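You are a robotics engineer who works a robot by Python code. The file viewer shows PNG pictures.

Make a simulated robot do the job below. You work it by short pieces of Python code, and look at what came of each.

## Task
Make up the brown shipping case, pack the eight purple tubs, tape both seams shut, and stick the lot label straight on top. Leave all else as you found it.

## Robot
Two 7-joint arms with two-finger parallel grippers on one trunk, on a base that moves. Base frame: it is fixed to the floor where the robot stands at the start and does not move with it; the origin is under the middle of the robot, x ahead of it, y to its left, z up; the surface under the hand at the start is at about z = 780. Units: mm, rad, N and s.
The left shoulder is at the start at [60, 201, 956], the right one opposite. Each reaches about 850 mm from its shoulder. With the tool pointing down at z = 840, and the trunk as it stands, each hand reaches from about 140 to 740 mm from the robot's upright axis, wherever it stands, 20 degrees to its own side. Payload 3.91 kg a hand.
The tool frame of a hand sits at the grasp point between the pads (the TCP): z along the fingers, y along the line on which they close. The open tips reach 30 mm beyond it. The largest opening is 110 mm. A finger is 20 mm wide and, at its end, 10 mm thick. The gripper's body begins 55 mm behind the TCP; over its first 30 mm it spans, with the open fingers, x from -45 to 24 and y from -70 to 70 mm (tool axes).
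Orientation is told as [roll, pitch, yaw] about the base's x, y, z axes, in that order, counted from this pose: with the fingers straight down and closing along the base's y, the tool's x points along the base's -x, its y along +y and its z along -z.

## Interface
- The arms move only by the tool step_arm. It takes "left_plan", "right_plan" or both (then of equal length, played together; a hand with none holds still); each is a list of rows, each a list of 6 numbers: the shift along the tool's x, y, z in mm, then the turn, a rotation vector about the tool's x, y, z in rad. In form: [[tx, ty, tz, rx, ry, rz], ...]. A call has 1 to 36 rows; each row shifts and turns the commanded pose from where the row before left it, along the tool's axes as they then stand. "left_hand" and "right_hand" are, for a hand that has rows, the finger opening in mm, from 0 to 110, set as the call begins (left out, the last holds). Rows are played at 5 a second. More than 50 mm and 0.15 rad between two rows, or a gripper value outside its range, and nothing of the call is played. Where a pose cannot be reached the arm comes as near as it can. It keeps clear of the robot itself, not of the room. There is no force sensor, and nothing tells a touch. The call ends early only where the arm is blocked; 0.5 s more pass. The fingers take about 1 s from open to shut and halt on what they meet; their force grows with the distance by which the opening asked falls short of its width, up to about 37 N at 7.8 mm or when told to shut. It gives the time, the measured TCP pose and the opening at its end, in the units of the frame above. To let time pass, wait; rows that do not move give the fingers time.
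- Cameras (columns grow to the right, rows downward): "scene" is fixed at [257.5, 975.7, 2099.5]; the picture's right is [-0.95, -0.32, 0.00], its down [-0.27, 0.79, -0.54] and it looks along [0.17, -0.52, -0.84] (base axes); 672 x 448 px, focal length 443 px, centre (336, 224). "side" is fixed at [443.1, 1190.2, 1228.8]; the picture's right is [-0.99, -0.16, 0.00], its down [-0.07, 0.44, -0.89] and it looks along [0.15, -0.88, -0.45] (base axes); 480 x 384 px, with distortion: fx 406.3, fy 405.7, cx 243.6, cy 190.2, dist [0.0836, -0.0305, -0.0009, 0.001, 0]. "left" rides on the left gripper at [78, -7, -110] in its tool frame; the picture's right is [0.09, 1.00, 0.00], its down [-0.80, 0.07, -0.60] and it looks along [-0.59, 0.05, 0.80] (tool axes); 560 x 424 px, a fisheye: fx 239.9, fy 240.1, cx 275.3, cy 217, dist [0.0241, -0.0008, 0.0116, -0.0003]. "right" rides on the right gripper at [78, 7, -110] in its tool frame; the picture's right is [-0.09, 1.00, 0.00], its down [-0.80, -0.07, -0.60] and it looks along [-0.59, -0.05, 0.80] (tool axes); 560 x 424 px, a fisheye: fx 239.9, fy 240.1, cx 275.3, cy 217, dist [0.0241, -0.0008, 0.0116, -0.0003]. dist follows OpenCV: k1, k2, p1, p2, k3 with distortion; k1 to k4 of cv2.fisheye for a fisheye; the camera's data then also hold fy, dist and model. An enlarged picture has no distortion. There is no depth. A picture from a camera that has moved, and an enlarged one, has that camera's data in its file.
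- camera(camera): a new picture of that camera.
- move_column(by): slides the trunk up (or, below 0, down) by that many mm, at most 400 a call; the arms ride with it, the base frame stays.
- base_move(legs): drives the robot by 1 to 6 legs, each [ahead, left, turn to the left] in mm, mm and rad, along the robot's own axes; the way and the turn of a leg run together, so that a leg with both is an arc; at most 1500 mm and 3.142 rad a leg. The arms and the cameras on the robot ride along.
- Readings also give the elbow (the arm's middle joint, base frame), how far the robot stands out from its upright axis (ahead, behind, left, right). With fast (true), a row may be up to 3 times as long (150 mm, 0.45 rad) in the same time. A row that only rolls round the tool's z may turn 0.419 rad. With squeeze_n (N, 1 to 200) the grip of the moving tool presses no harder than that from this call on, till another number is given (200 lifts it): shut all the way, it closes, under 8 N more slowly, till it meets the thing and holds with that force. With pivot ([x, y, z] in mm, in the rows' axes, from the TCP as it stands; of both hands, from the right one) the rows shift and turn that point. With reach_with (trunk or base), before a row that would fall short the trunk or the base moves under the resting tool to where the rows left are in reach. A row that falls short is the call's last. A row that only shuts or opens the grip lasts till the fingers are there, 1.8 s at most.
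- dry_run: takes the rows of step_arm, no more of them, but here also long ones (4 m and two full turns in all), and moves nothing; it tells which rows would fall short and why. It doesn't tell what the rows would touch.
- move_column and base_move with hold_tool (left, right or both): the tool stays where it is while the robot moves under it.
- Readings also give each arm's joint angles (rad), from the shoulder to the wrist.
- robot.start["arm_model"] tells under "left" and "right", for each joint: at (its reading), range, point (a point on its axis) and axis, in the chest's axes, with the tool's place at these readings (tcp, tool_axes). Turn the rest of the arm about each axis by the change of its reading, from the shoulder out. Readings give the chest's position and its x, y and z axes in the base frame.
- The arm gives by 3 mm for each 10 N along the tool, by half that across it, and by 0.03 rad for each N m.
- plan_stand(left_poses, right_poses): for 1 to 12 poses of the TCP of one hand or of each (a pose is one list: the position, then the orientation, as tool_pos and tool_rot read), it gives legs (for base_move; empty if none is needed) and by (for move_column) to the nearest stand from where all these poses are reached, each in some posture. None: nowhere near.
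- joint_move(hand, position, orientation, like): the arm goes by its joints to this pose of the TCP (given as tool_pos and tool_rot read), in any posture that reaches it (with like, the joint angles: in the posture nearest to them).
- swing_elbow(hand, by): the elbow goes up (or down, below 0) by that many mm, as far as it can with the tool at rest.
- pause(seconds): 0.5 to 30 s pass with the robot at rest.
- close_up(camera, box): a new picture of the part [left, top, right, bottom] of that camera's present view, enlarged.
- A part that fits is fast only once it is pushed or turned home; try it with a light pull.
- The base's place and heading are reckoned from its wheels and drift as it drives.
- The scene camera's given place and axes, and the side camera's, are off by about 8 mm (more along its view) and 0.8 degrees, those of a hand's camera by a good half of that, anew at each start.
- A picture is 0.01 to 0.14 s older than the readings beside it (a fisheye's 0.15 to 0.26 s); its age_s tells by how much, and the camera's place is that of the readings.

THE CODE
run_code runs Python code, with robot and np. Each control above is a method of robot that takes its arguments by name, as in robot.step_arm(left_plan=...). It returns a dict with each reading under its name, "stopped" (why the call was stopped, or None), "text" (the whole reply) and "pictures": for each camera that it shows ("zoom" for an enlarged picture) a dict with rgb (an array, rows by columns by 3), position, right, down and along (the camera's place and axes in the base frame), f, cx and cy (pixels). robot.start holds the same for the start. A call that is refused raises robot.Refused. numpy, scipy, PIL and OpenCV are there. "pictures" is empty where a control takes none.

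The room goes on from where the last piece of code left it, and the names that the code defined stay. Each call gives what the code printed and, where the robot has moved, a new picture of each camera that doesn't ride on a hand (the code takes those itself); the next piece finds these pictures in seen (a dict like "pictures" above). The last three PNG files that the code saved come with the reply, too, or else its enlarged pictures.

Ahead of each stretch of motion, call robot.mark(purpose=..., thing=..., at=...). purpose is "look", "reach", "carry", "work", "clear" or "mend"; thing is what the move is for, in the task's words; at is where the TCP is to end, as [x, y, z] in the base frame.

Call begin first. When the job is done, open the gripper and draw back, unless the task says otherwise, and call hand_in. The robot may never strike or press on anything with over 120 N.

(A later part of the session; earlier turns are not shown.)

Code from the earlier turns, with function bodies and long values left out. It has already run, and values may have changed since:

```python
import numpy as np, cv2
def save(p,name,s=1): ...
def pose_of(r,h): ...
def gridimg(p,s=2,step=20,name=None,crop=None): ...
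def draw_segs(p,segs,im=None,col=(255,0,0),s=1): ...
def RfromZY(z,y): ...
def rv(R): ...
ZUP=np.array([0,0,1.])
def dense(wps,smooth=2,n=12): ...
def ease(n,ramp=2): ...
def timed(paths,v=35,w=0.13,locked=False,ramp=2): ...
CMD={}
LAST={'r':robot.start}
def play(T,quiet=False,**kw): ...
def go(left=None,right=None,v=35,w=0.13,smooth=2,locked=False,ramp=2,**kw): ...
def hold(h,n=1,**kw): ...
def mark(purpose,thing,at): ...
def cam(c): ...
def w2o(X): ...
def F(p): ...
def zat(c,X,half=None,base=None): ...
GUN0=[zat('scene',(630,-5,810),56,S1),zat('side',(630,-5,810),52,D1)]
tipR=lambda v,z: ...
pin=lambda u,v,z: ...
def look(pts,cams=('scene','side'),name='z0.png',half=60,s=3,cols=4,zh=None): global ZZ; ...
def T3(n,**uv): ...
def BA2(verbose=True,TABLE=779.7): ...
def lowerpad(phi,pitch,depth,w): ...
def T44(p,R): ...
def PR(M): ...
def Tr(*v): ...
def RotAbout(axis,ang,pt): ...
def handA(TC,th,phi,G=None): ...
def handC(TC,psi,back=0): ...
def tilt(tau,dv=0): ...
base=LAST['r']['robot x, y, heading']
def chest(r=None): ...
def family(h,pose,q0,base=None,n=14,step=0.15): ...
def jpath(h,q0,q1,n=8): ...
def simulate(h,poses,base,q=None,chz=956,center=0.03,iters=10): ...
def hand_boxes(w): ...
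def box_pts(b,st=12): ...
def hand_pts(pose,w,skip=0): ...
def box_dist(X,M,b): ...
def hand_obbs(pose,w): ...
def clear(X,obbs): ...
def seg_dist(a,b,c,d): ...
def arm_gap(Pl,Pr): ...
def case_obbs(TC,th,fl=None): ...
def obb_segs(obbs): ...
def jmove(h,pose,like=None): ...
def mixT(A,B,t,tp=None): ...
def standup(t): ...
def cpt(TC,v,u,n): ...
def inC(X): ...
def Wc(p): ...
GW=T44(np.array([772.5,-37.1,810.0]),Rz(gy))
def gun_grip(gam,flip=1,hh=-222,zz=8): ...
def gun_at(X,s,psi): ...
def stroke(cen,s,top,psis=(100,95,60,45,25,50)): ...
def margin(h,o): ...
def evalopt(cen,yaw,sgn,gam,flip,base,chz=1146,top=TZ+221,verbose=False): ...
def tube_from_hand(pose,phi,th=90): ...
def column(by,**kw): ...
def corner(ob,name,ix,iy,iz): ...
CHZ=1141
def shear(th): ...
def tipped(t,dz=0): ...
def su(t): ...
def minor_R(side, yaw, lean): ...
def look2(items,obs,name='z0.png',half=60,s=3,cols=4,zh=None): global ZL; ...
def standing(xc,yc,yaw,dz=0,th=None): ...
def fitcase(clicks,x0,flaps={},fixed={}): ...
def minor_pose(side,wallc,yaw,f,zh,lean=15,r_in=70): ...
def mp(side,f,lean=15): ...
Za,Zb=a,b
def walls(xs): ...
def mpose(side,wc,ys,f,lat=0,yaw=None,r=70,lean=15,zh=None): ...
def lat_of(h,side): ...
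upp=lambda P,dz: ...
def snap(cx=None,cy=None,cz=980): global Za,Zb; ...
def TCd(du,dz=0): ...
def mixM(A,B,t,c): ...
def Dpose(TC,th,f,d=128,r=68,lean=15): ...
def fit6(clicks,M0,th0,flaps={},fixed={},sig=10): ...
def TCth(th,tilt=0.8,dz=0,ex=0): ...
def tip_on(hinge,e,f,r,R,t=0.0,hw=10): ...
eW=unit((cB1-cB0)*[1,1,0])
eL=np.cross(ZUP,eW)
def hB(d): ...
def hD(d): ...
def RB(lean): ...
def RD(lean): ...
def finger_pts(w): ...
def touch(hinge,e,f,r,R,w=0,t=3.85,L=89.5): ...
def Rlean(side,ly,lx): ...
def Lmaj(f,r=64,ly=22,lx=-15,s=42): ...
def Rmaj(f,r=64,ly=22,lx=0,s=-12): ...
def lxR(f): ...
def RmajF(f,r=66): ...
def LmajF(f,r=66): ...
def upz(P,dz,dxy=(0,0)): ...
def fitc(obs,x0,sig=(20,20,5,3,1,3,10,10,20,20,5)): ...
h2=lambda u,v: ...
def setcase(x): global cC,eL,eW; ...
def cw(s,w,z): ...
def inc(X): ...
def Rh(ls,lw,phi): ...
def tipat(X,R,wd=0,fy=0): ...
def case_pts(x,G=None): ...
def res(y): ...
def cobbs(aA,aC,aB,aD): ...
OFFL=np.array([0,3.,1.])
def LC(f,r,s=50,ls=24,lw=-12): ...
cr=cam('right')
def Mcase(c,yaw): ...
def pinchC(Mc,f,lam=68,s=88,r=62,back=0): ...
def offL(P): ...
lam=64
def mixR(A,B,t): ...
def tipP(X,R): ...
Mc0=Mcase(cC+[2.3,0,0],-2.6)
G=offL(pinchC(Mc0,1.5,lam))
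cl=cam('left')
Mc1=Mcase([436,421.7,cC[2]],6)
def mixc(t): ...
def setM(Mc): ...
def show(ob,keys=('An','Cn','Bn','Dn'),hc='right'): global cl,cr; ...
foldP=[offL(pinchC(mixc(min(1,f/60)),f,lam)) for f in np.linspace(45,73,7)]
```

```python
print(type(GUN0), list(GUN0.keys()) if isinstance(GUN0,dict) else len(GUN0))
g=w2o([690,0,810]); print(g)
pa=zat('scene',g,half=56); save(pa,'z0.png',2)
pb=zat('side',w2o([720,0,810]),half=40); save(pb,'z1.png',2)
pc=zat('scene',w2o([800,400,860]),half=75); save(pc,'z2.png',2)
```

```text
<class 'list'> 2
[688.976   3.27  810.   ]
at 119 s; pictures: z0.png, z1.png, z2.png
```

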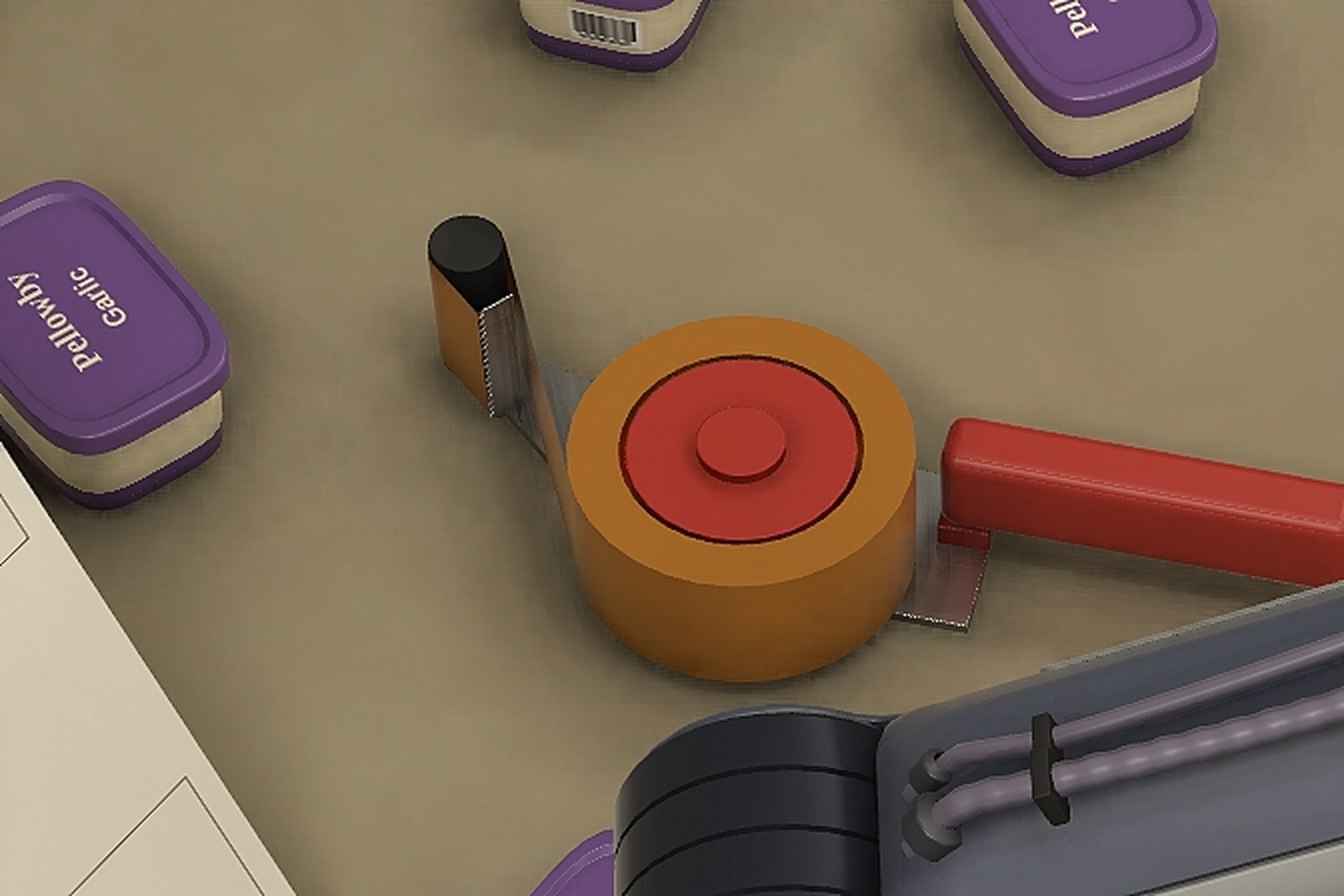

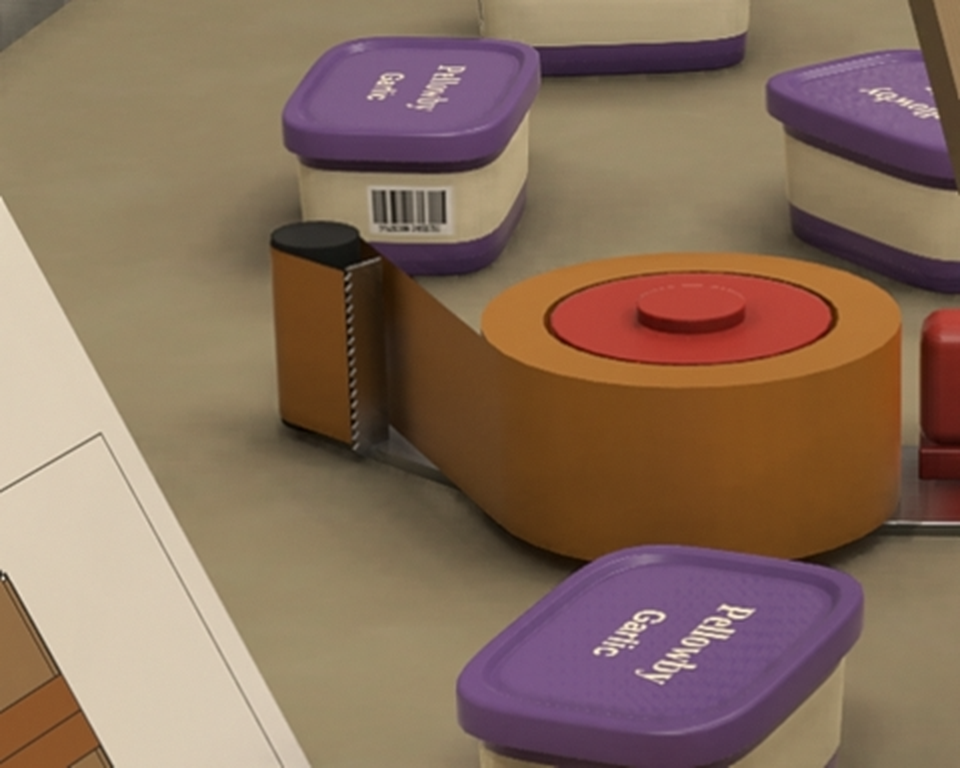

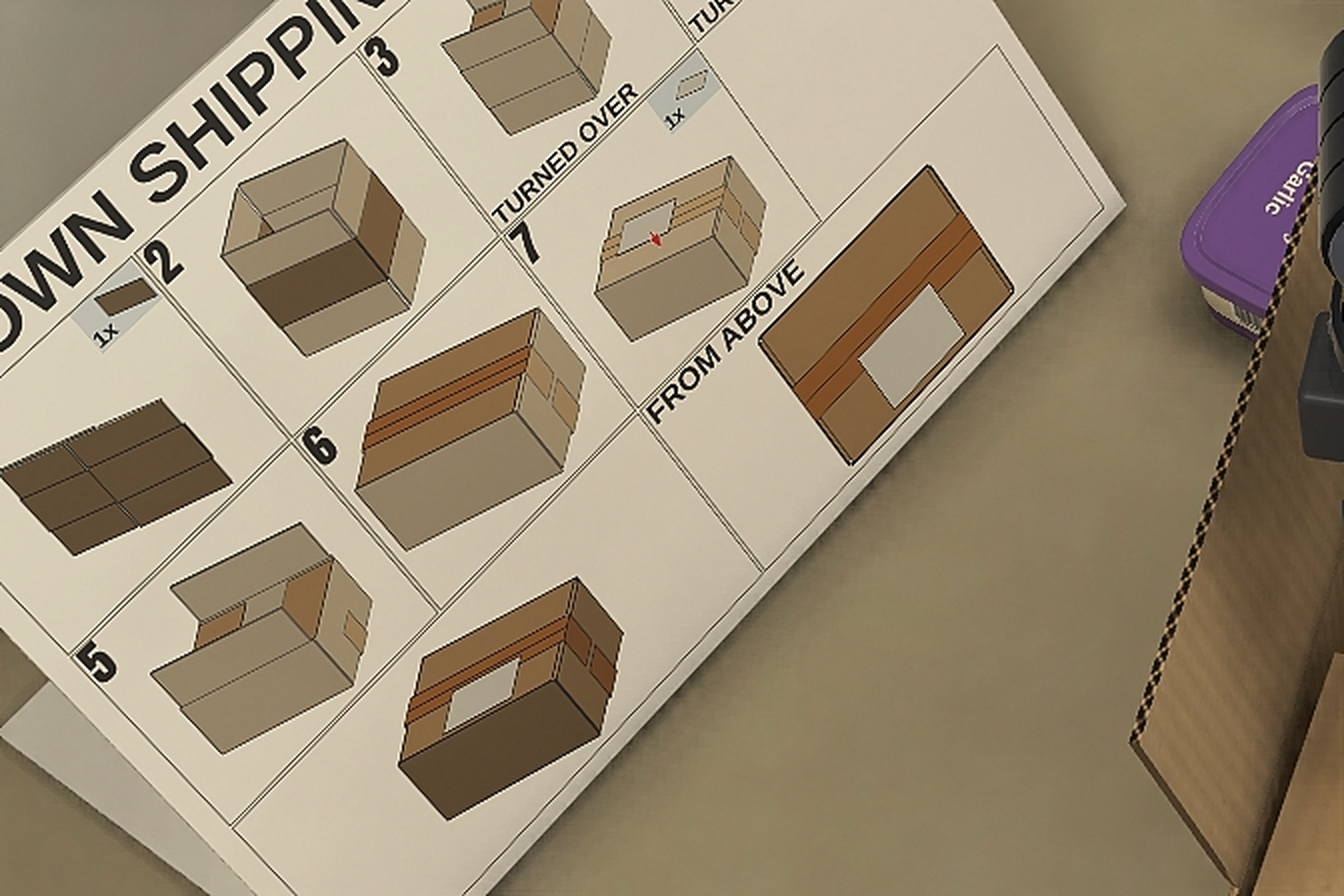

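```python
r=LAST['r']; setM(Mcase([437,419.5,995.2],6))
def RA(f,rr,s=8):
    return touch(cw(s,90.5,0),-eW,f,rr,Rh(-6,np.interp(f,[0,65],[-17,-3]),0),w=44,L=91)
preA=RA(-24,72); p0,R0=CMD['right']
wr=[(p0+[-3,0,60],R0),tipat(cw(4,72,108),Rh(-3,-9,0),44),tipat(cw(8,135,106),preA[1],44),preA]
foldA=[RA(f,rr) for f,rr in((-13,74),(0,74),(15,72),(30,69),(45,66),(60,63),(72,61),(82,60),(90,60))]
T1=timed({'r':dense([CMD['right']]+wr,1)},30,0.13)['r']; T2=timed({'r':dense([preA]+foldA,0)},16,0.13)['r']
ql,qr=r['left_joint angles'],r['right_joint angles']
oR=simulate('right',T1+T2,base,qr,CHZ-4,center=0.005); oL=simulate('left',[CMD['left']],base,ql,CHZ-4,center=0.005)
ob=cobbs(13,-73,91,91)
for k,(a,x) in enumerate(zip(T1+T2,oR)):
    X=hand_pts(a,max(44,110-20*k))
    print(k,inc(a[0]+30*a[1][:,2]).round(),x[0].round(2),round(x[1],1),'An',round(box_dist(X,*ob['An'])),'Cn',round(box_dist(X,*ob['Cn'])),'gap',round(arm_gap(x[3],oL[0][3])),round(clear(X,hand_obbs(CMD['left'],4))))
```

```text
0 [ 2. 51.  7.] [-0.29  0.93 -0.07  1.13 -0.3   1.19  0.21] 0.0 An 17 Cn 40 gap 358 60
1 [ 3. 50. 26.] [-0.3   0.91 -0.07  1.11 -0.3   1.23  0.2 ] 0.0 An 31 Cn 41 gap 368 67
2 [ 3. 52. 54.] [-0.31  0.87 -0.07  1.09 -0.3   1.27  0.21] 0.0 An 38 Cn 50 gap 386 81
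3 [ 3. 59. 81.] [-0.32  0.83 -0.06  1.07 -0.29  1.28  0.21] 0.0 An 38 Cn 73 gap 403 102
4 [  4.  77. 103.] [-0.32  0.81 -0.06  1.04 -0.28  1.24  0.22] 0.0 An 27 Cn 101 gap 403 127
5 [  6. 105. 112.] [-0.31  0.84 -0.05  0.97 -0.27  1.2   0.21] 0.0 An 21 Cn 126 gap 403 138
6 [  8. 131. 101.] [-0.29  0.89 -0.04  0.91 -0.27  1.15  0.19] 0.0 An 10 Cn 142 gap 403 146
7 [  8. 145.  78.] [-0.27  0.94 -0.04  0.89 -0.26  1.09  0.18] 0.0 An 15 Cn 139 gap 403 145
8 [  8. 150.  60.] [-0.25  0.98 -0.04  0.89 -0.26  1.06  0.18] 0.0 An 14 Cn 122 gap 396 137
9 [  8. 153.  51.] [-0.25  0.99 -0.04  0.88 -0.26  1.05  0.18] 0.0 An 14 Cn 114 gap 391 133
10 [  8. 149.  54.] [-0.25  0.97 -0.04  0.91 -0.26  1.04  0.18] 0.0 An 12 Cn 116 gap 392 133
11 [  8. 140.  61.] [-0.26  0.94 -0.05  0.95 -0.27  1.04  0.19] 0.0 An 6 Cn 122 gap 396 133
12 [  8. 127.  69.] [-0.27  0.89 -0.05  1.03 -0.27  1.02  0.2 ] 0.0 An -2 Cn 126 gap 401 132
13 [  8. 112.  74.] [-0.28  0.84 -0.05  1.1  -0.27  0.99  0.22] 0.0 An -1 Cn 114 gap 403 128
14 [ 8. 95. 74.] [-0.29  0.81 -0.05  1.15 -0.27  1.02  0.22] 0.0 An 2 Cn 98 gap 403 122
15 [ 8. 78. 70.] [-0.29  0.79 -0.05  1.18 -0.26  1.04  0.22] 0.0 An 18 Cn 81 gap 403 113
16 [ 8. 63. 63.] [-0.28  0.78 -0.05  1.21 -0.25  1.07  0.23] 0.0 An 31 Cn 64 gap 403 98
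17 [ 8. 50. 52.] [-0.28  0.79 -0.05  1.23 -0.24  1.1   0.22] 0.0 An 41 Cn 48 gap 399 85
18 [ 8. 40. 38.] [-0.27  0.81 -0.05  1.24 -0.23  1.11  0.22] 0.0 An 47 Cn 35 gap 391 75
19 [ 8. 34. 23.] [-0.26  0.81 -0.05  1.27 -0.23  1.08  0.22] 0.0 An 44 Cn 27 gap 384 67
20 [ 8. 31. 13.] [-0.26  0.82 -0.05  1.3  -0.24  1.05  0.22] 0.0 An 41 Cn 23 gap 379 64
21 [ 8. 31.  8.] [-0.26  0.83 -0.05  1.31 -0.24  1.03  0.22] 0.0 An 41 Cn 22 gap 376 63
at 119 s; pictures: none, as the robot has not moved
```

```python
preA=RA(-21,72)
wr=[(p0+[-3,0,60],R0),tipat(cw(4,72,110),Rh(-3,-9,0),44),tipat(cw(8,138,108),preA[1],44),preA]
foldA=[RA(f,rr) for f,rr in((-12,74),(0,74),(15,72),(30,69),(45,66),(60,63),(72,61),(82,60),(89,60))]
mark('reach','far long bottom flap of the case',preA[0])
T1=timed({'r':dense([CMD['right']]+wr,1)},30,0.13)['r']; T2=timed({'r':dense([preA]+foldA,0)},16,0.13,ramp=1)['r']
r=play({'right':T1},right_hand=44,quiet=True)
print(r['stopped'])
snap(); save(Za,'a.png')
mark('work','fold the far long bottom flap',foldA[-1][0])
r=play({'right':T2})
show(cobbs(-89,-73,91,91))
```

```text
None
left pos [ 404.5  531.9 1020.3] err [-0.4 -5.1  0.3] rot err [ 0.003 -0.007 -0.016] w 2.5 q [ 0.61  1.44  1.1   1.3  -0.09  1.2  -0.44] elbow [ 238.  919. 1111.]
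right pos [ 465.3  431.1 1033.5] err [-0.1  3.7 -0.4] rot err [-0.002 -0.007 -0.   ] w 43.8 q [-0.27  0.81 -0.05  1.32 -0.24  1.03  0.23] elbow [ 194.  304. 1378.]
t 123.6 base [-98.5, 525.2, -0.007] chest [-99.3, 525.8, 1136.7]
at 124 s; pictures: scene, side, z0.png, z1.png, z2.png
```

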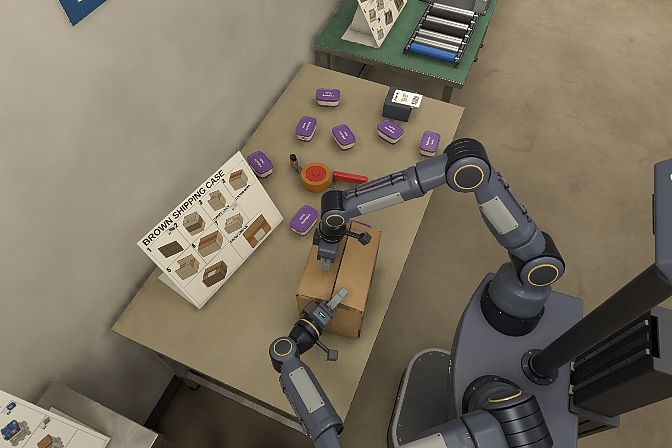

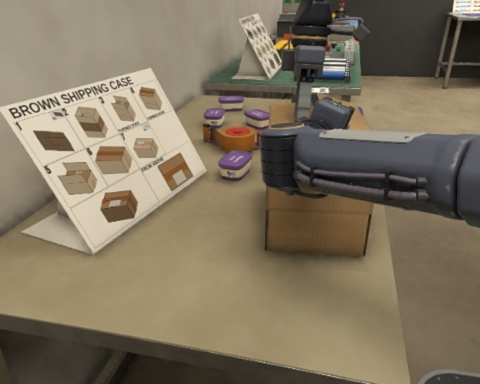

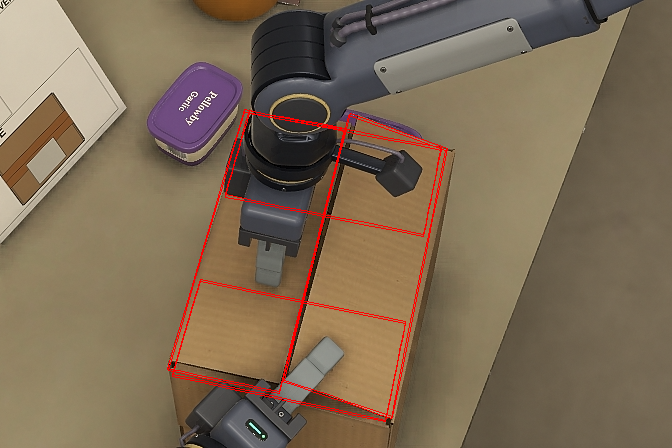

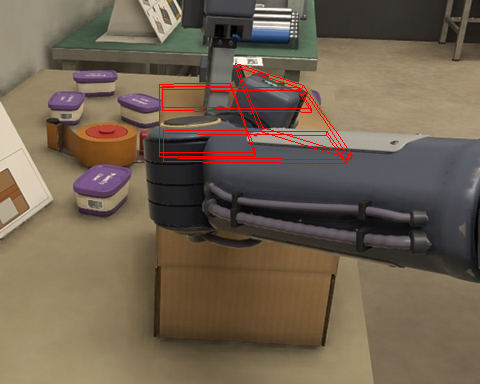

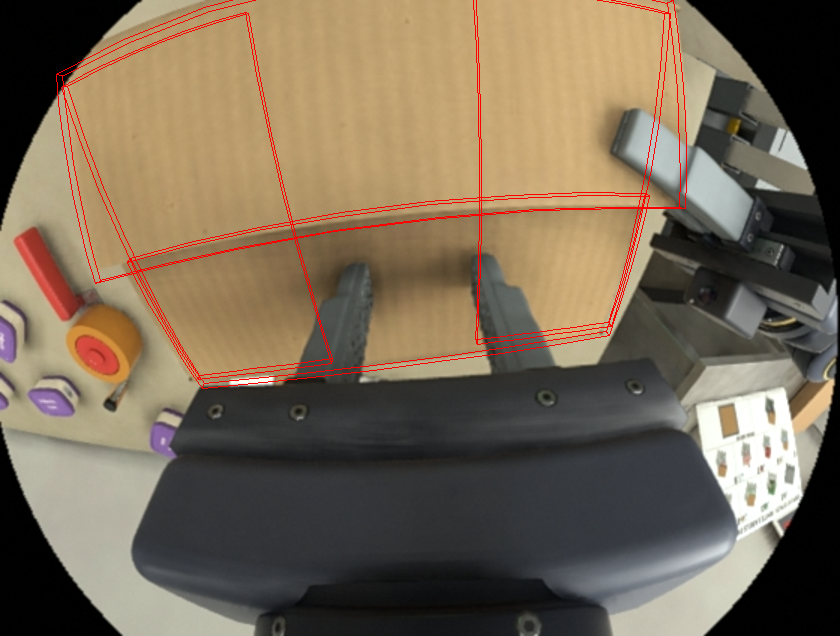

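```python
FR,FA=F(cr),F(Za)
gridimg(Za,2,20,'z0.png')
def Rhold(pitch,yaw):
    p,y=np.radians(pitch),np.radians(yaw); a=np.cos(p)*(eL*np.cos(y)-eW*np.sin(y))+np.sin(p)*ZUP
    return RfromZY(-a,eW*np.cos(y)+eL*np.sin(y))
def touch1(f,rr,s,R,wd,gap=0):
    """the -y finger on the near flap's outer face"""
    f=np.radians(f); n=-eW*np.cos(f)+ZUP*np.sin(f); d=ZUP*np.cos(f)+eW*np.sin(f)
    B=hand_boxes(wd); c=np.array([0,-wd/2-5,30.]); X=(np.concatenate([box_pts(B[1],5),box_pts(B[3],5)])-c)@R.T
    m=(X@d+rr<=92)&(X@eL+s<=127)
    return (cw(s,-90.5,0)+rr*d+(3.85+gap-(X[m]@n).min())*n-R@c,R)
setM(Mcase([434,419,995.2],5))
Rh1=Rhold(25,20); Mk=Mcase([436,421.7,995.2],6)
back=[offL(pinchC(Mk,f,lam)) for f in (66,58,50)]
Rb=back[-1][1]; print(np.degrees(np.linalg.norm(rv(Rb.T@Rh1))))
TA=timed({'l':dense([CMD['left']]+back,0)},20,0.12)['l']
n=9; fr=ease(n,2)[0]; TB=[]; WB=[]
for k in range(n):
    t=fr[k]; wd=np.clip(4+110*(0.2*(k+1)-0.05),4,60); WB.append(wd)
    TB.append(offL(touch1(np.interp(t,[0,1],[50,50]),np.interp(t,[0,1],[62,66]),np.interp(t,[0,1],[88,78]),mixR(Rb,Rh1,t),wd,gap=1)))
foldC=[offL(touch1(f,rr,78,Rh1,60)) for f,rr in((58,65),(66,63),(74,61),(82,60),(89,59))]
TC_=timed({'l':dense([TB[-1]]+foldC,0)},14,0.12,ramp=1)['l']
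r=LAST['r']; ql,qr=r['left_joint angles'],r['right_joint angles']
allT=TA+TB+TC_; allW=[4]*len(TA)+WB+[60]*len(TC_)
oL=simulate('left',allT,base,ql,CHZ-4,center=0.005); oR=simulate('right',[CMD['right']],base,qr,CHZ-4,center=0.005)
prev=CMD['left']
for k,(a,x,wd) in enumerate(zip(allT,oL,allW)):
    B=hand_boxes(wd); Xf=np.concatenate([box_pts(B[0],5),box_pts(B[2],5)])@a[1].T+a[0]-OFFL; Xb=hand_pts((a[0]-OFFL,a[1]),wd,4)
    tn=inc(a[0]-OFFL+a[1]@[0,-wd/2-5,30]); fk=np.degrees(np.arctan2(tn[1]+90.5,tn[2]))+8; ob=cobbs(-90,-min(90,fk),91,91)
    print(k,tn.round(),inc(a[0]-OFFL+a[1]@[0,wd/2+5,30]).round(),x[0].round(2),round(x[1],1),'far finger:',{n_:round(box_dist(Xf,*ob[n_])) for n_ in('Cn','An','body')},'body',round(min(box_dist(Xb,*ob[n_]) for n_ in('Cn','body'))),'R',round(clear(hand_pts(a,wd),hand_obbs(CMD['right'],44))),'turn',round(np.linalg.norm(rv(prev[1].T@a[1])),2)); prev=a
```

```text
53.434622693911436
0 [ 90. -34.  28.] [ 90. -30.  15.] [ 0.62  1.44  1.1   1.31 -0.1   1.19 -0.46] 0.0 far finger: {'Cn': 0, 'An': 10, 'body': 5} body 24 R 63 turn 0.03
1 [ 90. -36.  32.] [ 90. -31.  19.] [ 0.63  1.41  1.11  1.33 -0.11  1.16 -0.49] 0.0 far finger: {'Cn': 0, 'An': 16, 'body': 10} body 24 R 63 turn 0.07
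2 [ 90. -40.  37.] [ 90. -33.  25.] [ 0.64  1.38  1.12  1.38 -0.14  1.12 -0.54] 0.0 far finger: {'Cn': 0, 'An': 24, 'body': 16} body 25 R 63 turn 0.1
3 [ 90. -44.  42.] [ 90. -36.  31.] [ 0.65  1.35  1.14  1.43 -0.17  1.08 -0.59] 0.0 far finger: {'Cn': 0, 'An': 32, 'body': 21} body 31 R 65 turn 0.1
4 [ 90. -47.  45.] [ 90. -38.  34.] [ 0.66  1.33  1.15  1.46 -0.19  1.04 -0.63] 0.0 far finger: {'Cn': 0, 'An': 37, 'body': 25} body 37 R 66 turn 0.07
5 [ 90. -48.  47.] [ 90. -39.  36.] [ 0.66  1.32  1.15  1.48 -0.2   1.03 -0.64] 0.0 far finger: {'Cn': 0, 'An': 40, 'body': 26} body 39 R 67 turn 0.03
6 [ 88. -49.  48.] [ 88. -29.  25.] [ 0.66  1.31  1.14  1.49 -0.22  1.   -0.66] 0.0 far finger: {'Cn': 15, 'An': 25, 'body': 15} body 38 R 59 turn 0.04
7 [ 87. -49.  48.] [ 90. -11.  13.] [ 0.67  1.3   1.14  1.5  -0.26  0.94 -0.7 ] 0.0 far finger: {'Cn': 34, 'An': 5, 'body': 3} body 38 R 53 turn 0.09
8 [ 85. -50.  49.] [93.  7.  9.] [ 0.68  1.27  1.14  1.56 -0.31  0.83 -0.74] 0.0 far finger: {'Cn': 46, 'An': -2, 'body': -2} body 38 R 51 turn 0.13
9 [ 84. -50.  50.] [94. 11. 17.] [ 0.7   1.22  1.15  1.64 -0.35  0.71 -0.77] 0.0 far finger: {'Cn': 42, 'An': 3, 'body': 7} body 39 R 51 turn 0.13
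10 [ 82. -49.  51.] [96. 14. 26.] [ 0.72  1.16  1.14  1.72 -0.4   0.58 -0.78] 0.0 far finger: {'Cn': 37, 'An': 12, 'body': 16} body 40 R 52 turn 0.13
11 [ 81. -49.  52.] [98. 16. 35.] [ 0.73  1.11  1.13  1.81 -0.46  0.43 -0.79] 0.0 far finger: {'Cn': 33, 'An': 21, 'body': 25} body 42 R 54 turn 0.13
12 [ 79. -49.  53.] [100.  17.  44.] [ 0.72  1.04  1.1   1.89 -0.51  0.28 -0.79] 0.0 far finger: {'Cn': 29, 'An': 30, 'body': 34} body 43 R 57 turn 0.13
13 [ 78. -49.  53.] [101.  17.  50.] [ 0.71  0.99  1.06  1.94 -0.55  0.17 -0.79] 0.0 far finger: {'Cn': 27, 'An': 37, 'body': 41} body 44 R 55 turn 0.09
14 [ 78. -49.  53.] [102.  17.  53.] [ 0.69  0.96  1.03  1.97 -0.56  0.11 -0.78] 0.0 far finger: {'Cn': 26, 'An': 40, 'body': 44} body 45 R 54 turn 0.04
15 [ 78. -45.  49.] [102.  20.  49.] [ 0.69  0.98  1.03  1.95 -0.56  0.11 -0.79] 0.0 far finger: {'Cn': 25, 'An': 36, 'body': 40} body 46 R 57 turn 0.0
16 [ 78. -39.  40.] [102.  26.  40.] [ 0.69  1.01  1.02  1.93 -0.58  0.12 -0.81] 0.0 far finger: {'Cn': 22, 'An': 27, 'body': 31} body 46 R 57 turn 0.0
17 [ 78. -36.  30.] [102.  30.  30.] [ 0.69  1.04  1.01  1.92 -0.59  0.11 -0.82] 0.0 far finger: {'Cn': 20, 'An': 17, 'body': 21} body 44 R 56 turn 0.0
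18 [ 78. -33.  19.] [102.  33.  19.] [ 0.69  1.07  0.99  1.9  -0.6   0.11 -0.84] 0.0 far finger: {'Cn': 20, 'An': 6, 'body': 10} body 38 R 56 turn 0.0
19 [ 78. -32.  14.] [102.  34.  14.] [ 0.69  1.09  0.99  1.9  -0.61  0.11 -0.85] 0.0 far finger: {'Cn': 20, 'An': 1, 'body': 5} body 34 R 56 turn 0.0
at 124 s; pictures: z0.png
```

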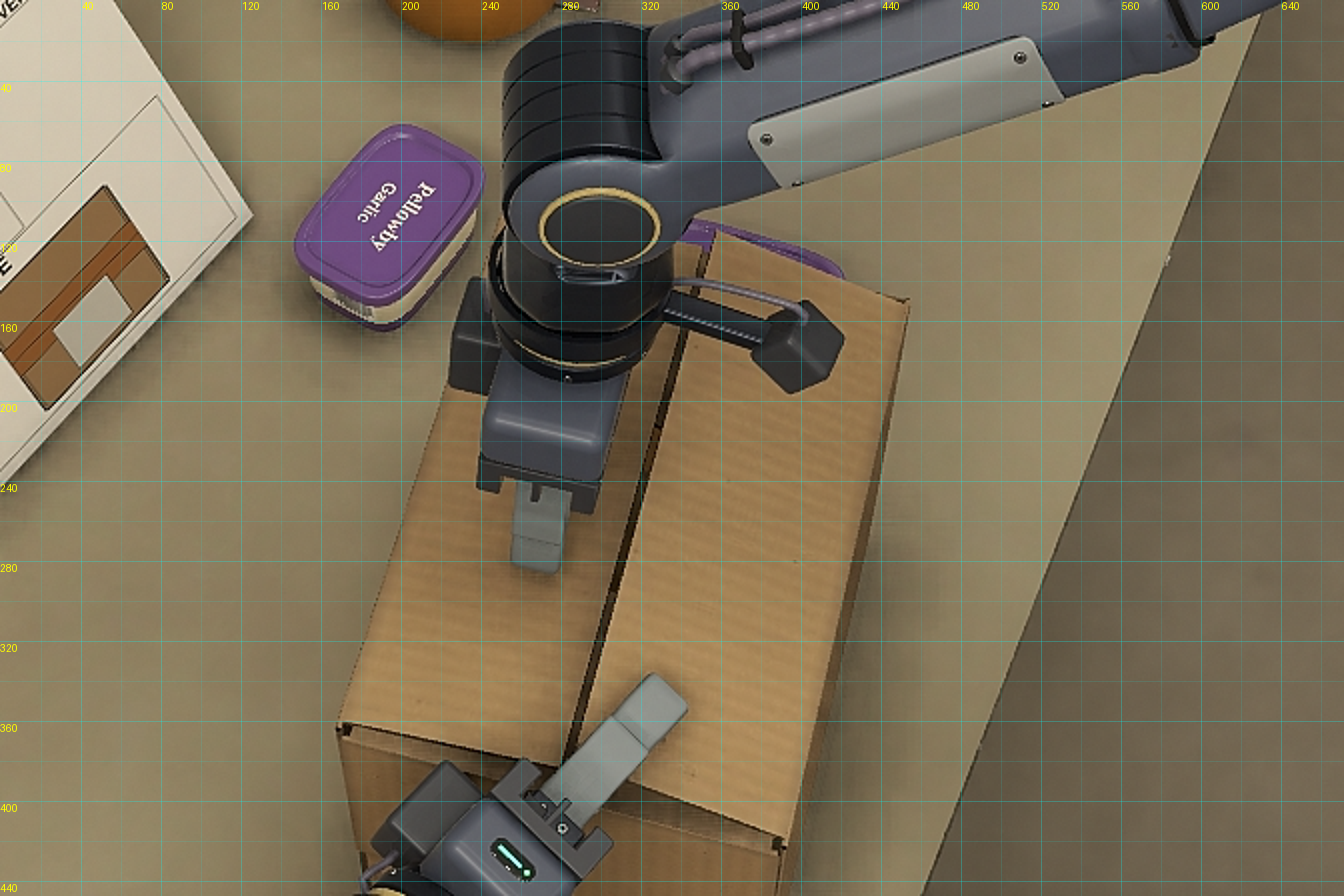

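```python
back=[offL(pinchC(Mk,f,lam)) for f in (64,54,43)]
Rb=back[-1][1]
TA=timed({'l':dense([CMD['left']]+back,0)},20,0.13,ramp=1)['l']
n=8; fr=ease(n,1)[0]; TB=[]; WB=[]
for k in range(n):
    t=fr[k]; wd=np.clip(4+110*(0.2*(k+1)-0.05),4,60); WB.append(wd)
    TB.append(offL(touch1(np.interp(t,[0,1],[43,46]),np.interp(t,[0,1],[63,67]),np.interp(t,[0,1],[88,78]),mixR(Rb,Rh1,t),wd,gap=1)))
prev=TA[-1]; ok=True
for a,wd in zip(TB,WB):
    B=hand_boxes(60); Xf=np.concatenate([box_pts(B[0],5),box_pts(B[2],5)])@a[1].T+a[0]-OFFL; ob=cobbs(-90,-45,91,91)
    B=hand_boxes(wd); Xg=np.concatenate([box_pts(B[0],5),box_pts(B[2],5)])@a[1].T+a[0]-OFFL
    tr=np.linalg.norm(rv(prev[1].T@a[1])); print(round(box_dist(Xf,*ob['An'])),round(box_dist(Xg,*ob['An'])),round(box_dist(Xg,*ob['Cn'])),round(tr,3)); prev=a; ok&=tr<0.149
if ok:
    mark('work','near long bottom flap (change from pinch to pressing)',TB[-1][0])
    r=play({'left':TA},quiet=True); r=play({'left':TB},left_hand=60)
    show(cobbs(-89,-46,91,91),hc='left')
```

```text
14 33 10 0.059
7 15 27 0.117
8 8 40 0.117
15 15 36 0.117
23 23 32 0.117
31 31 28 0.117
39 39 26 0.117
43 43 24 0.059
left pos [ 396.9  530.9 1065.7] err [ 1.  -3.7  0.5] rot err [-0.     0.006 -0.003] w 59.7 q [ 0.69  0.95  1.04  1.98 -0.58  0.11 -0.75] elbow [ 173.  954. 1262.]
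right pos [ 464.8  429.4 1033.6] err [-0.6  2.  -0.3] rot err [-0.002  0.004  0.002] w 44.0 q [-0.26  0.82 -0.05  1.31 -0.24  1.04  0.23] elbow [ 196.  303. 1376.]
t 127.6 base [-98.5, 525.1, -0.007] chest [-99.8, 525.5, 1135.2]
at 128 s; pictures: scene, side, z0.png, z1.png, z2.png
```

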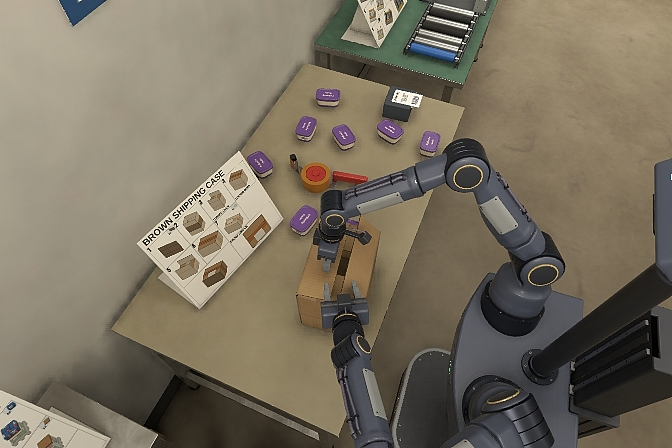

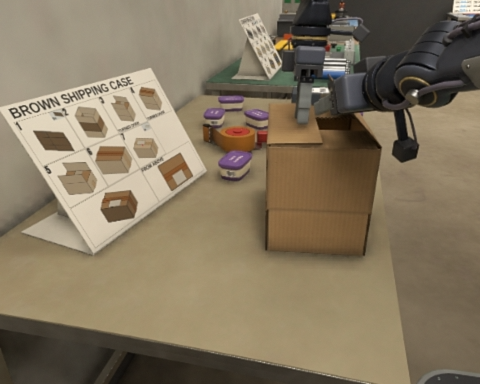

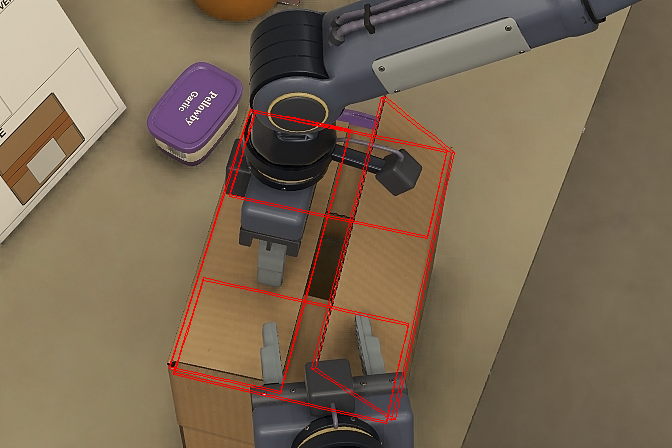

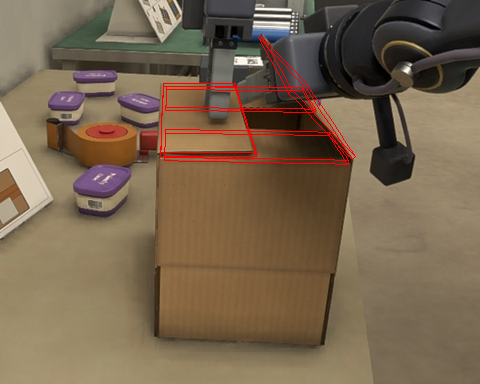

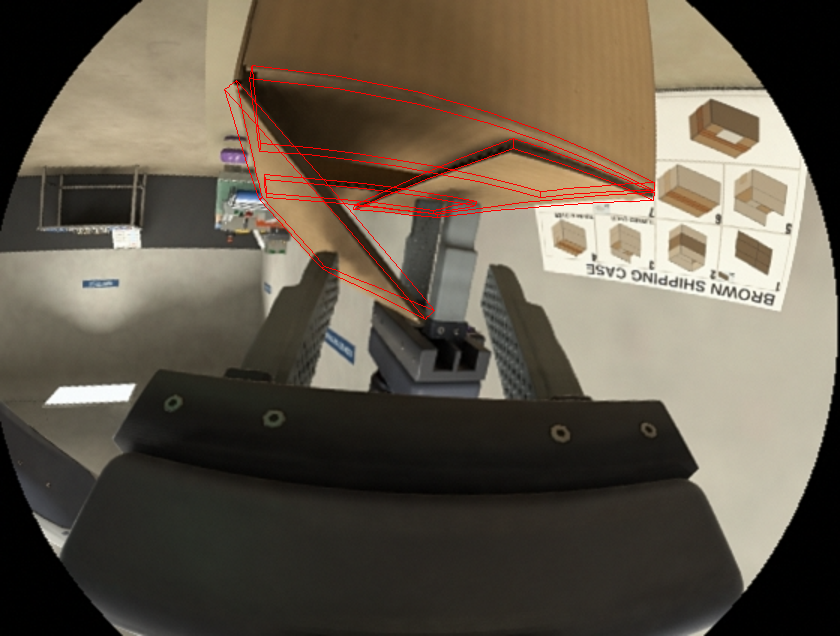

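```python
OFFL=np.array([-0.7,3.5,0])
foldC=[offL(touch1(f,rr,78,Rh1,60)) for f,rr in((52,66),(58,65),(66,63),(74,61),(82,60),(91,59))]
mark('work','press both long bottom flaps flat',foldC[-1][0])
r=go(left=foldC,v=14,smooth=0)
p,R=pose_of(r,'left'); X=finger_pts(60)@R.T+p; print(inc(X[np.argsort(X[:,2])[:3]]))
show(cobbs(-90,-90,91,91),keys=('An','Cn','body'),hc='left')
```

```text
left pos [ 416.5  534.2 1021.2] err [ 0.9 -2.7  1.3] rot err [-0.006  0.005 -0.006] w 59.7 q [ 0.7   1.09  1.    1.9  -0.63  0.11 -0.82] elbow [ 193.  958. 1221.]
right pos [ 464.9  428.9 1033.1] err [-0.5  1.5 -0.8] rot err [-0.002  0.004  0.002] w 44.0 q [-0.26  0.82 -0.05  1.31 -0.24  1.04  0.23] elbow [ 197.  302. 1376.]
t 129.1 base [-98.4, 525.2, -0.007] chest [-99.9, 525.5, 1135.2]
[[107.994  37.872   4.04 ]
 [106.311  33.164   4.078]
 [104.629  28.456   4.115]]
at 129 s; pictures: scene, side, z0.png, z1.png, z2.png
```

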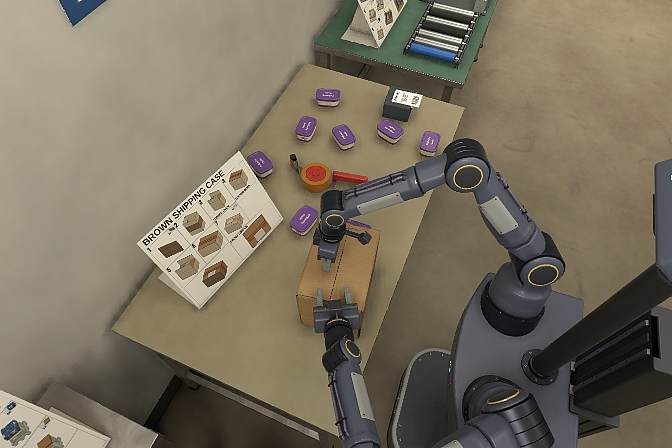

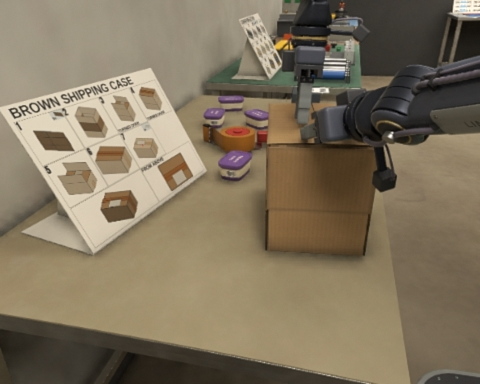

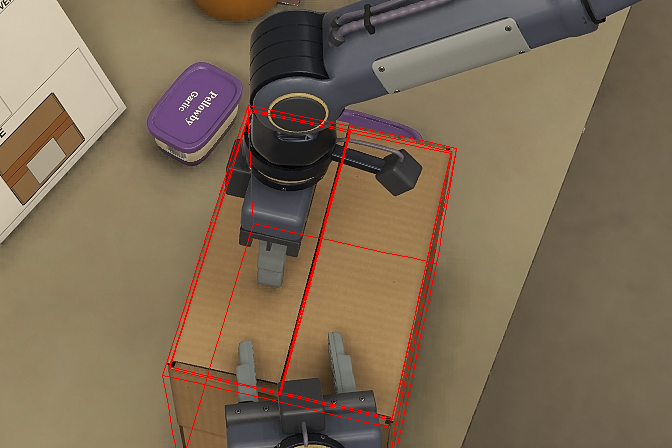

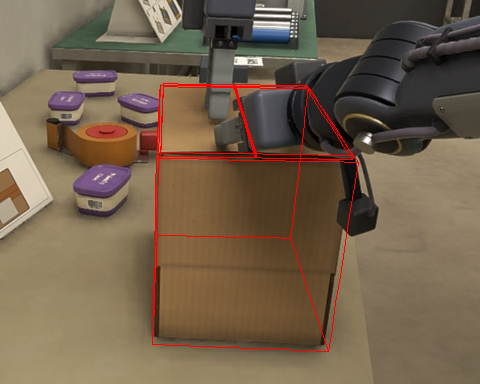

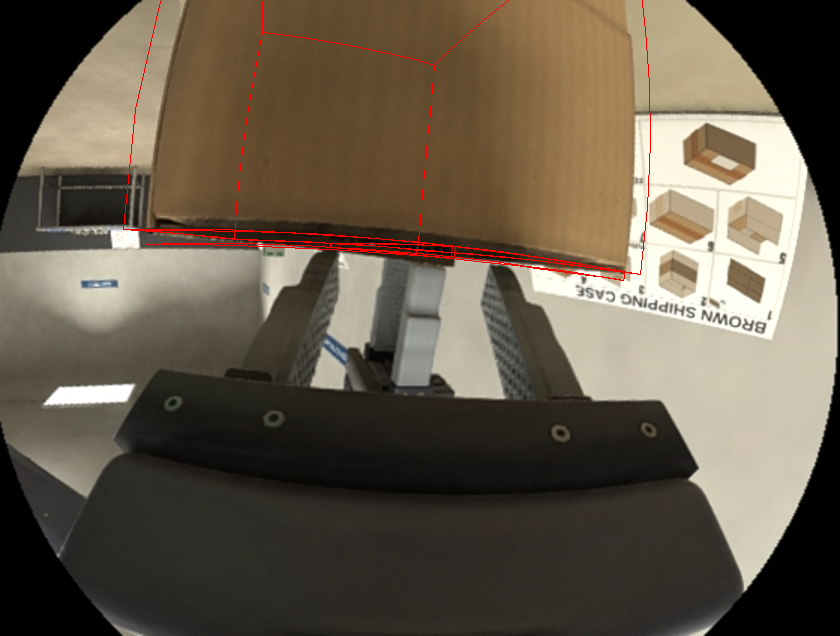

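```python
def cu(c,box):
    p=dict(robot.close_up(camera=c,box=[int(b) for b in box])['pictures']['zoom']); p['cam']=c; return p
La=cu('left',[85,100,285,220]); Lb=cu('left',[260,120,460,240])
gridimg(La,2,20,'z0.png'); gridimg(Lb,2,20,'z1.png'); cr=cam('right'); save(cr,'z2.png',2); print(La['rgb'].shape)
```

```text
(560, 560, 3)
at 129 s; pictures: z0.png, z1.png, z2.png
```

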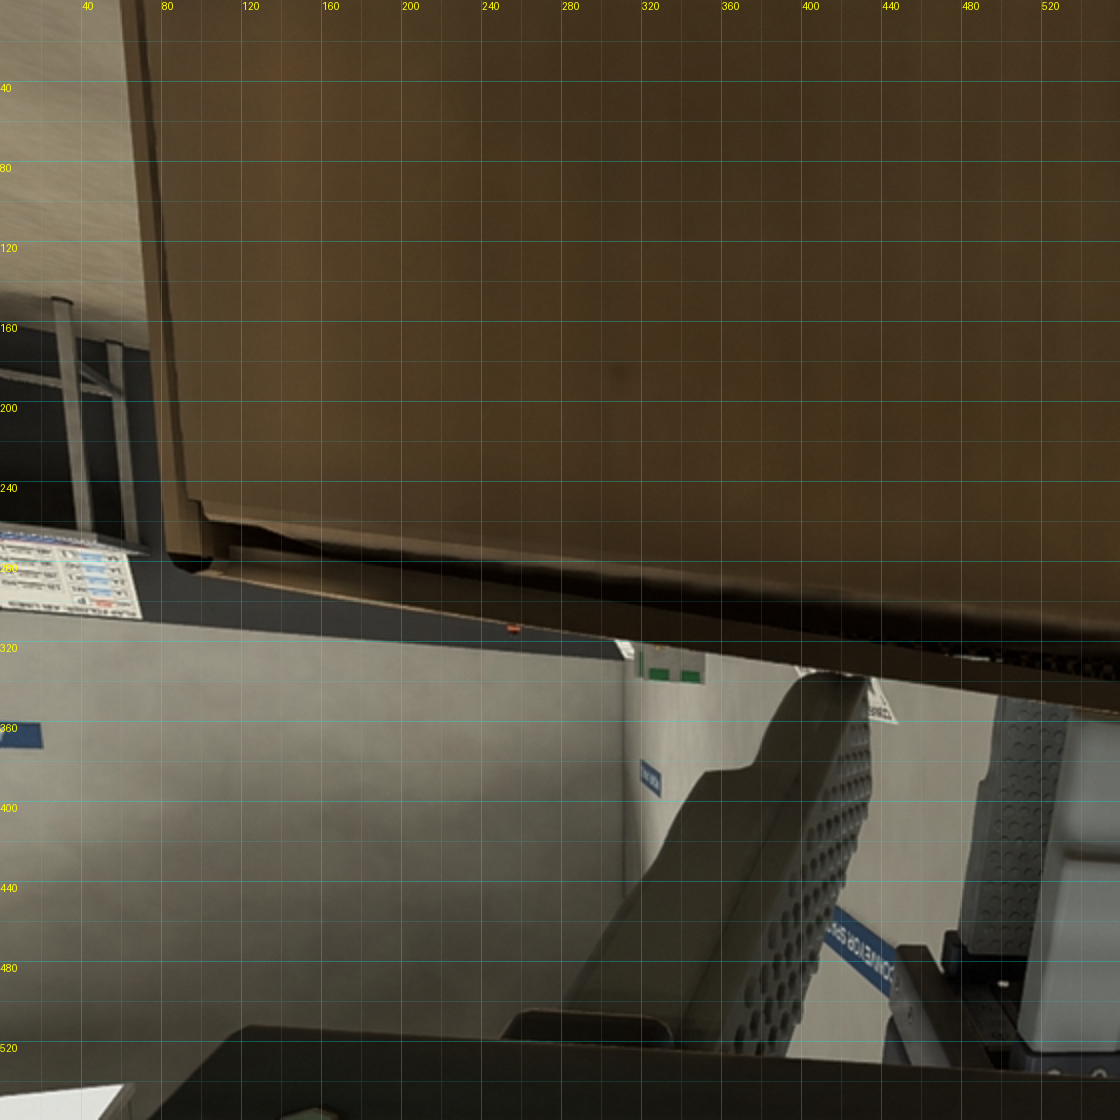

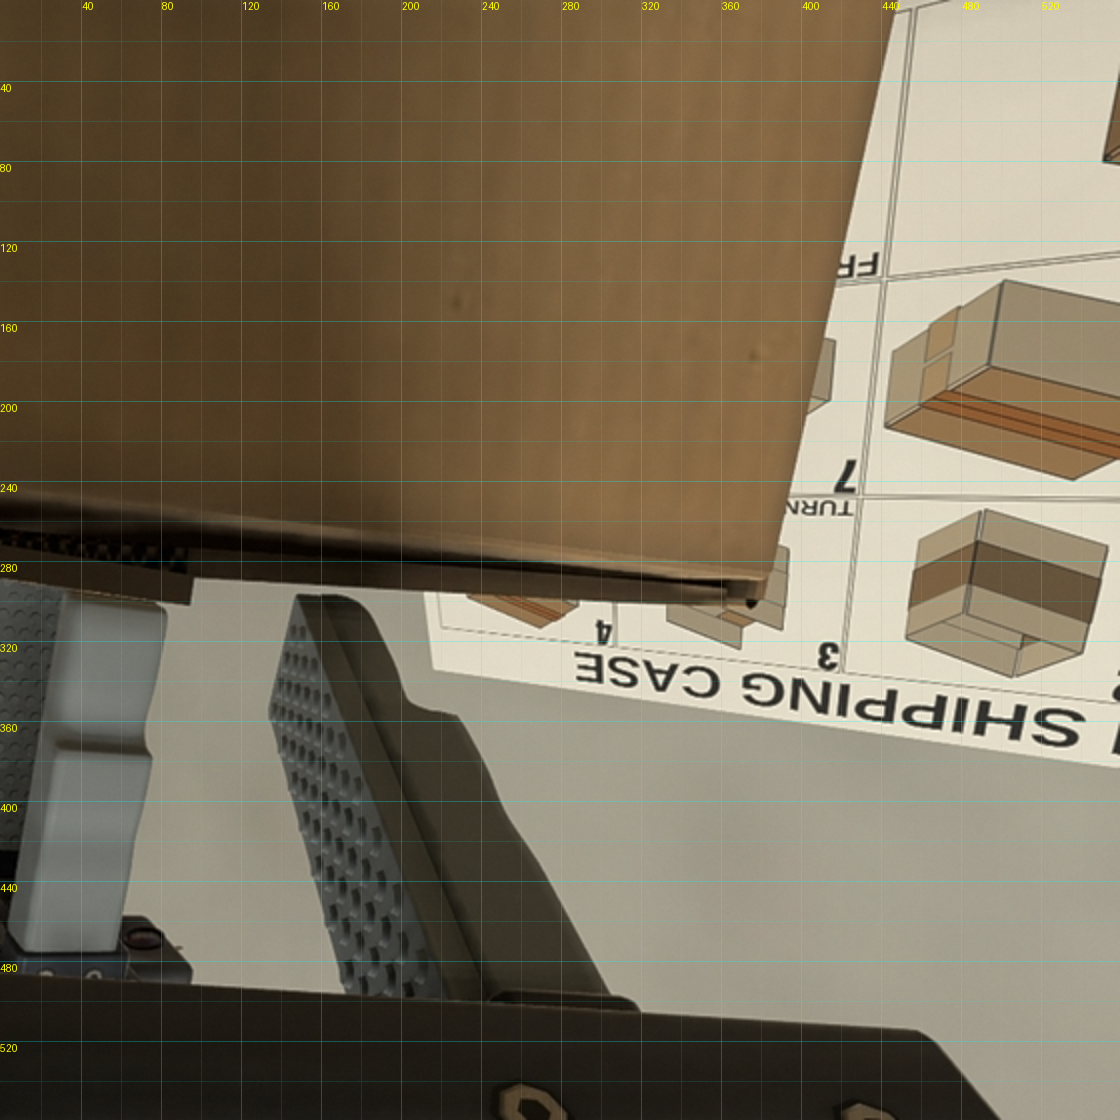

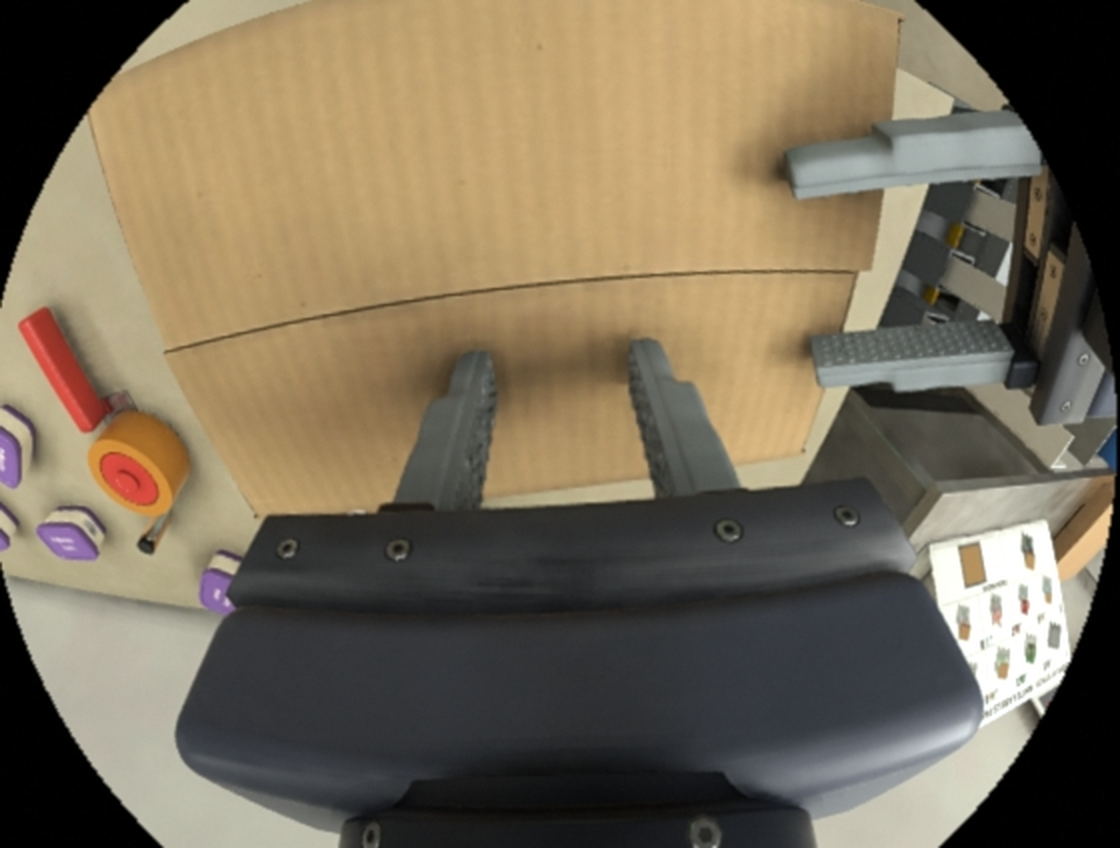

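```python
S1=zat('scene',cw(-128,0,0),half=56); S2=zat('scene',cw(125,0,0),half=56); S3=zat('side',cw(130,30,-40),half=70)
gridimg(S1,2,20,'z0.png'); gridimg(S2,2,20,'z1.png'); gridimg(S3,2,20,'z2.png')
```

```text
at 129 s; pictures: z0.png, z1.png, z2.png
```

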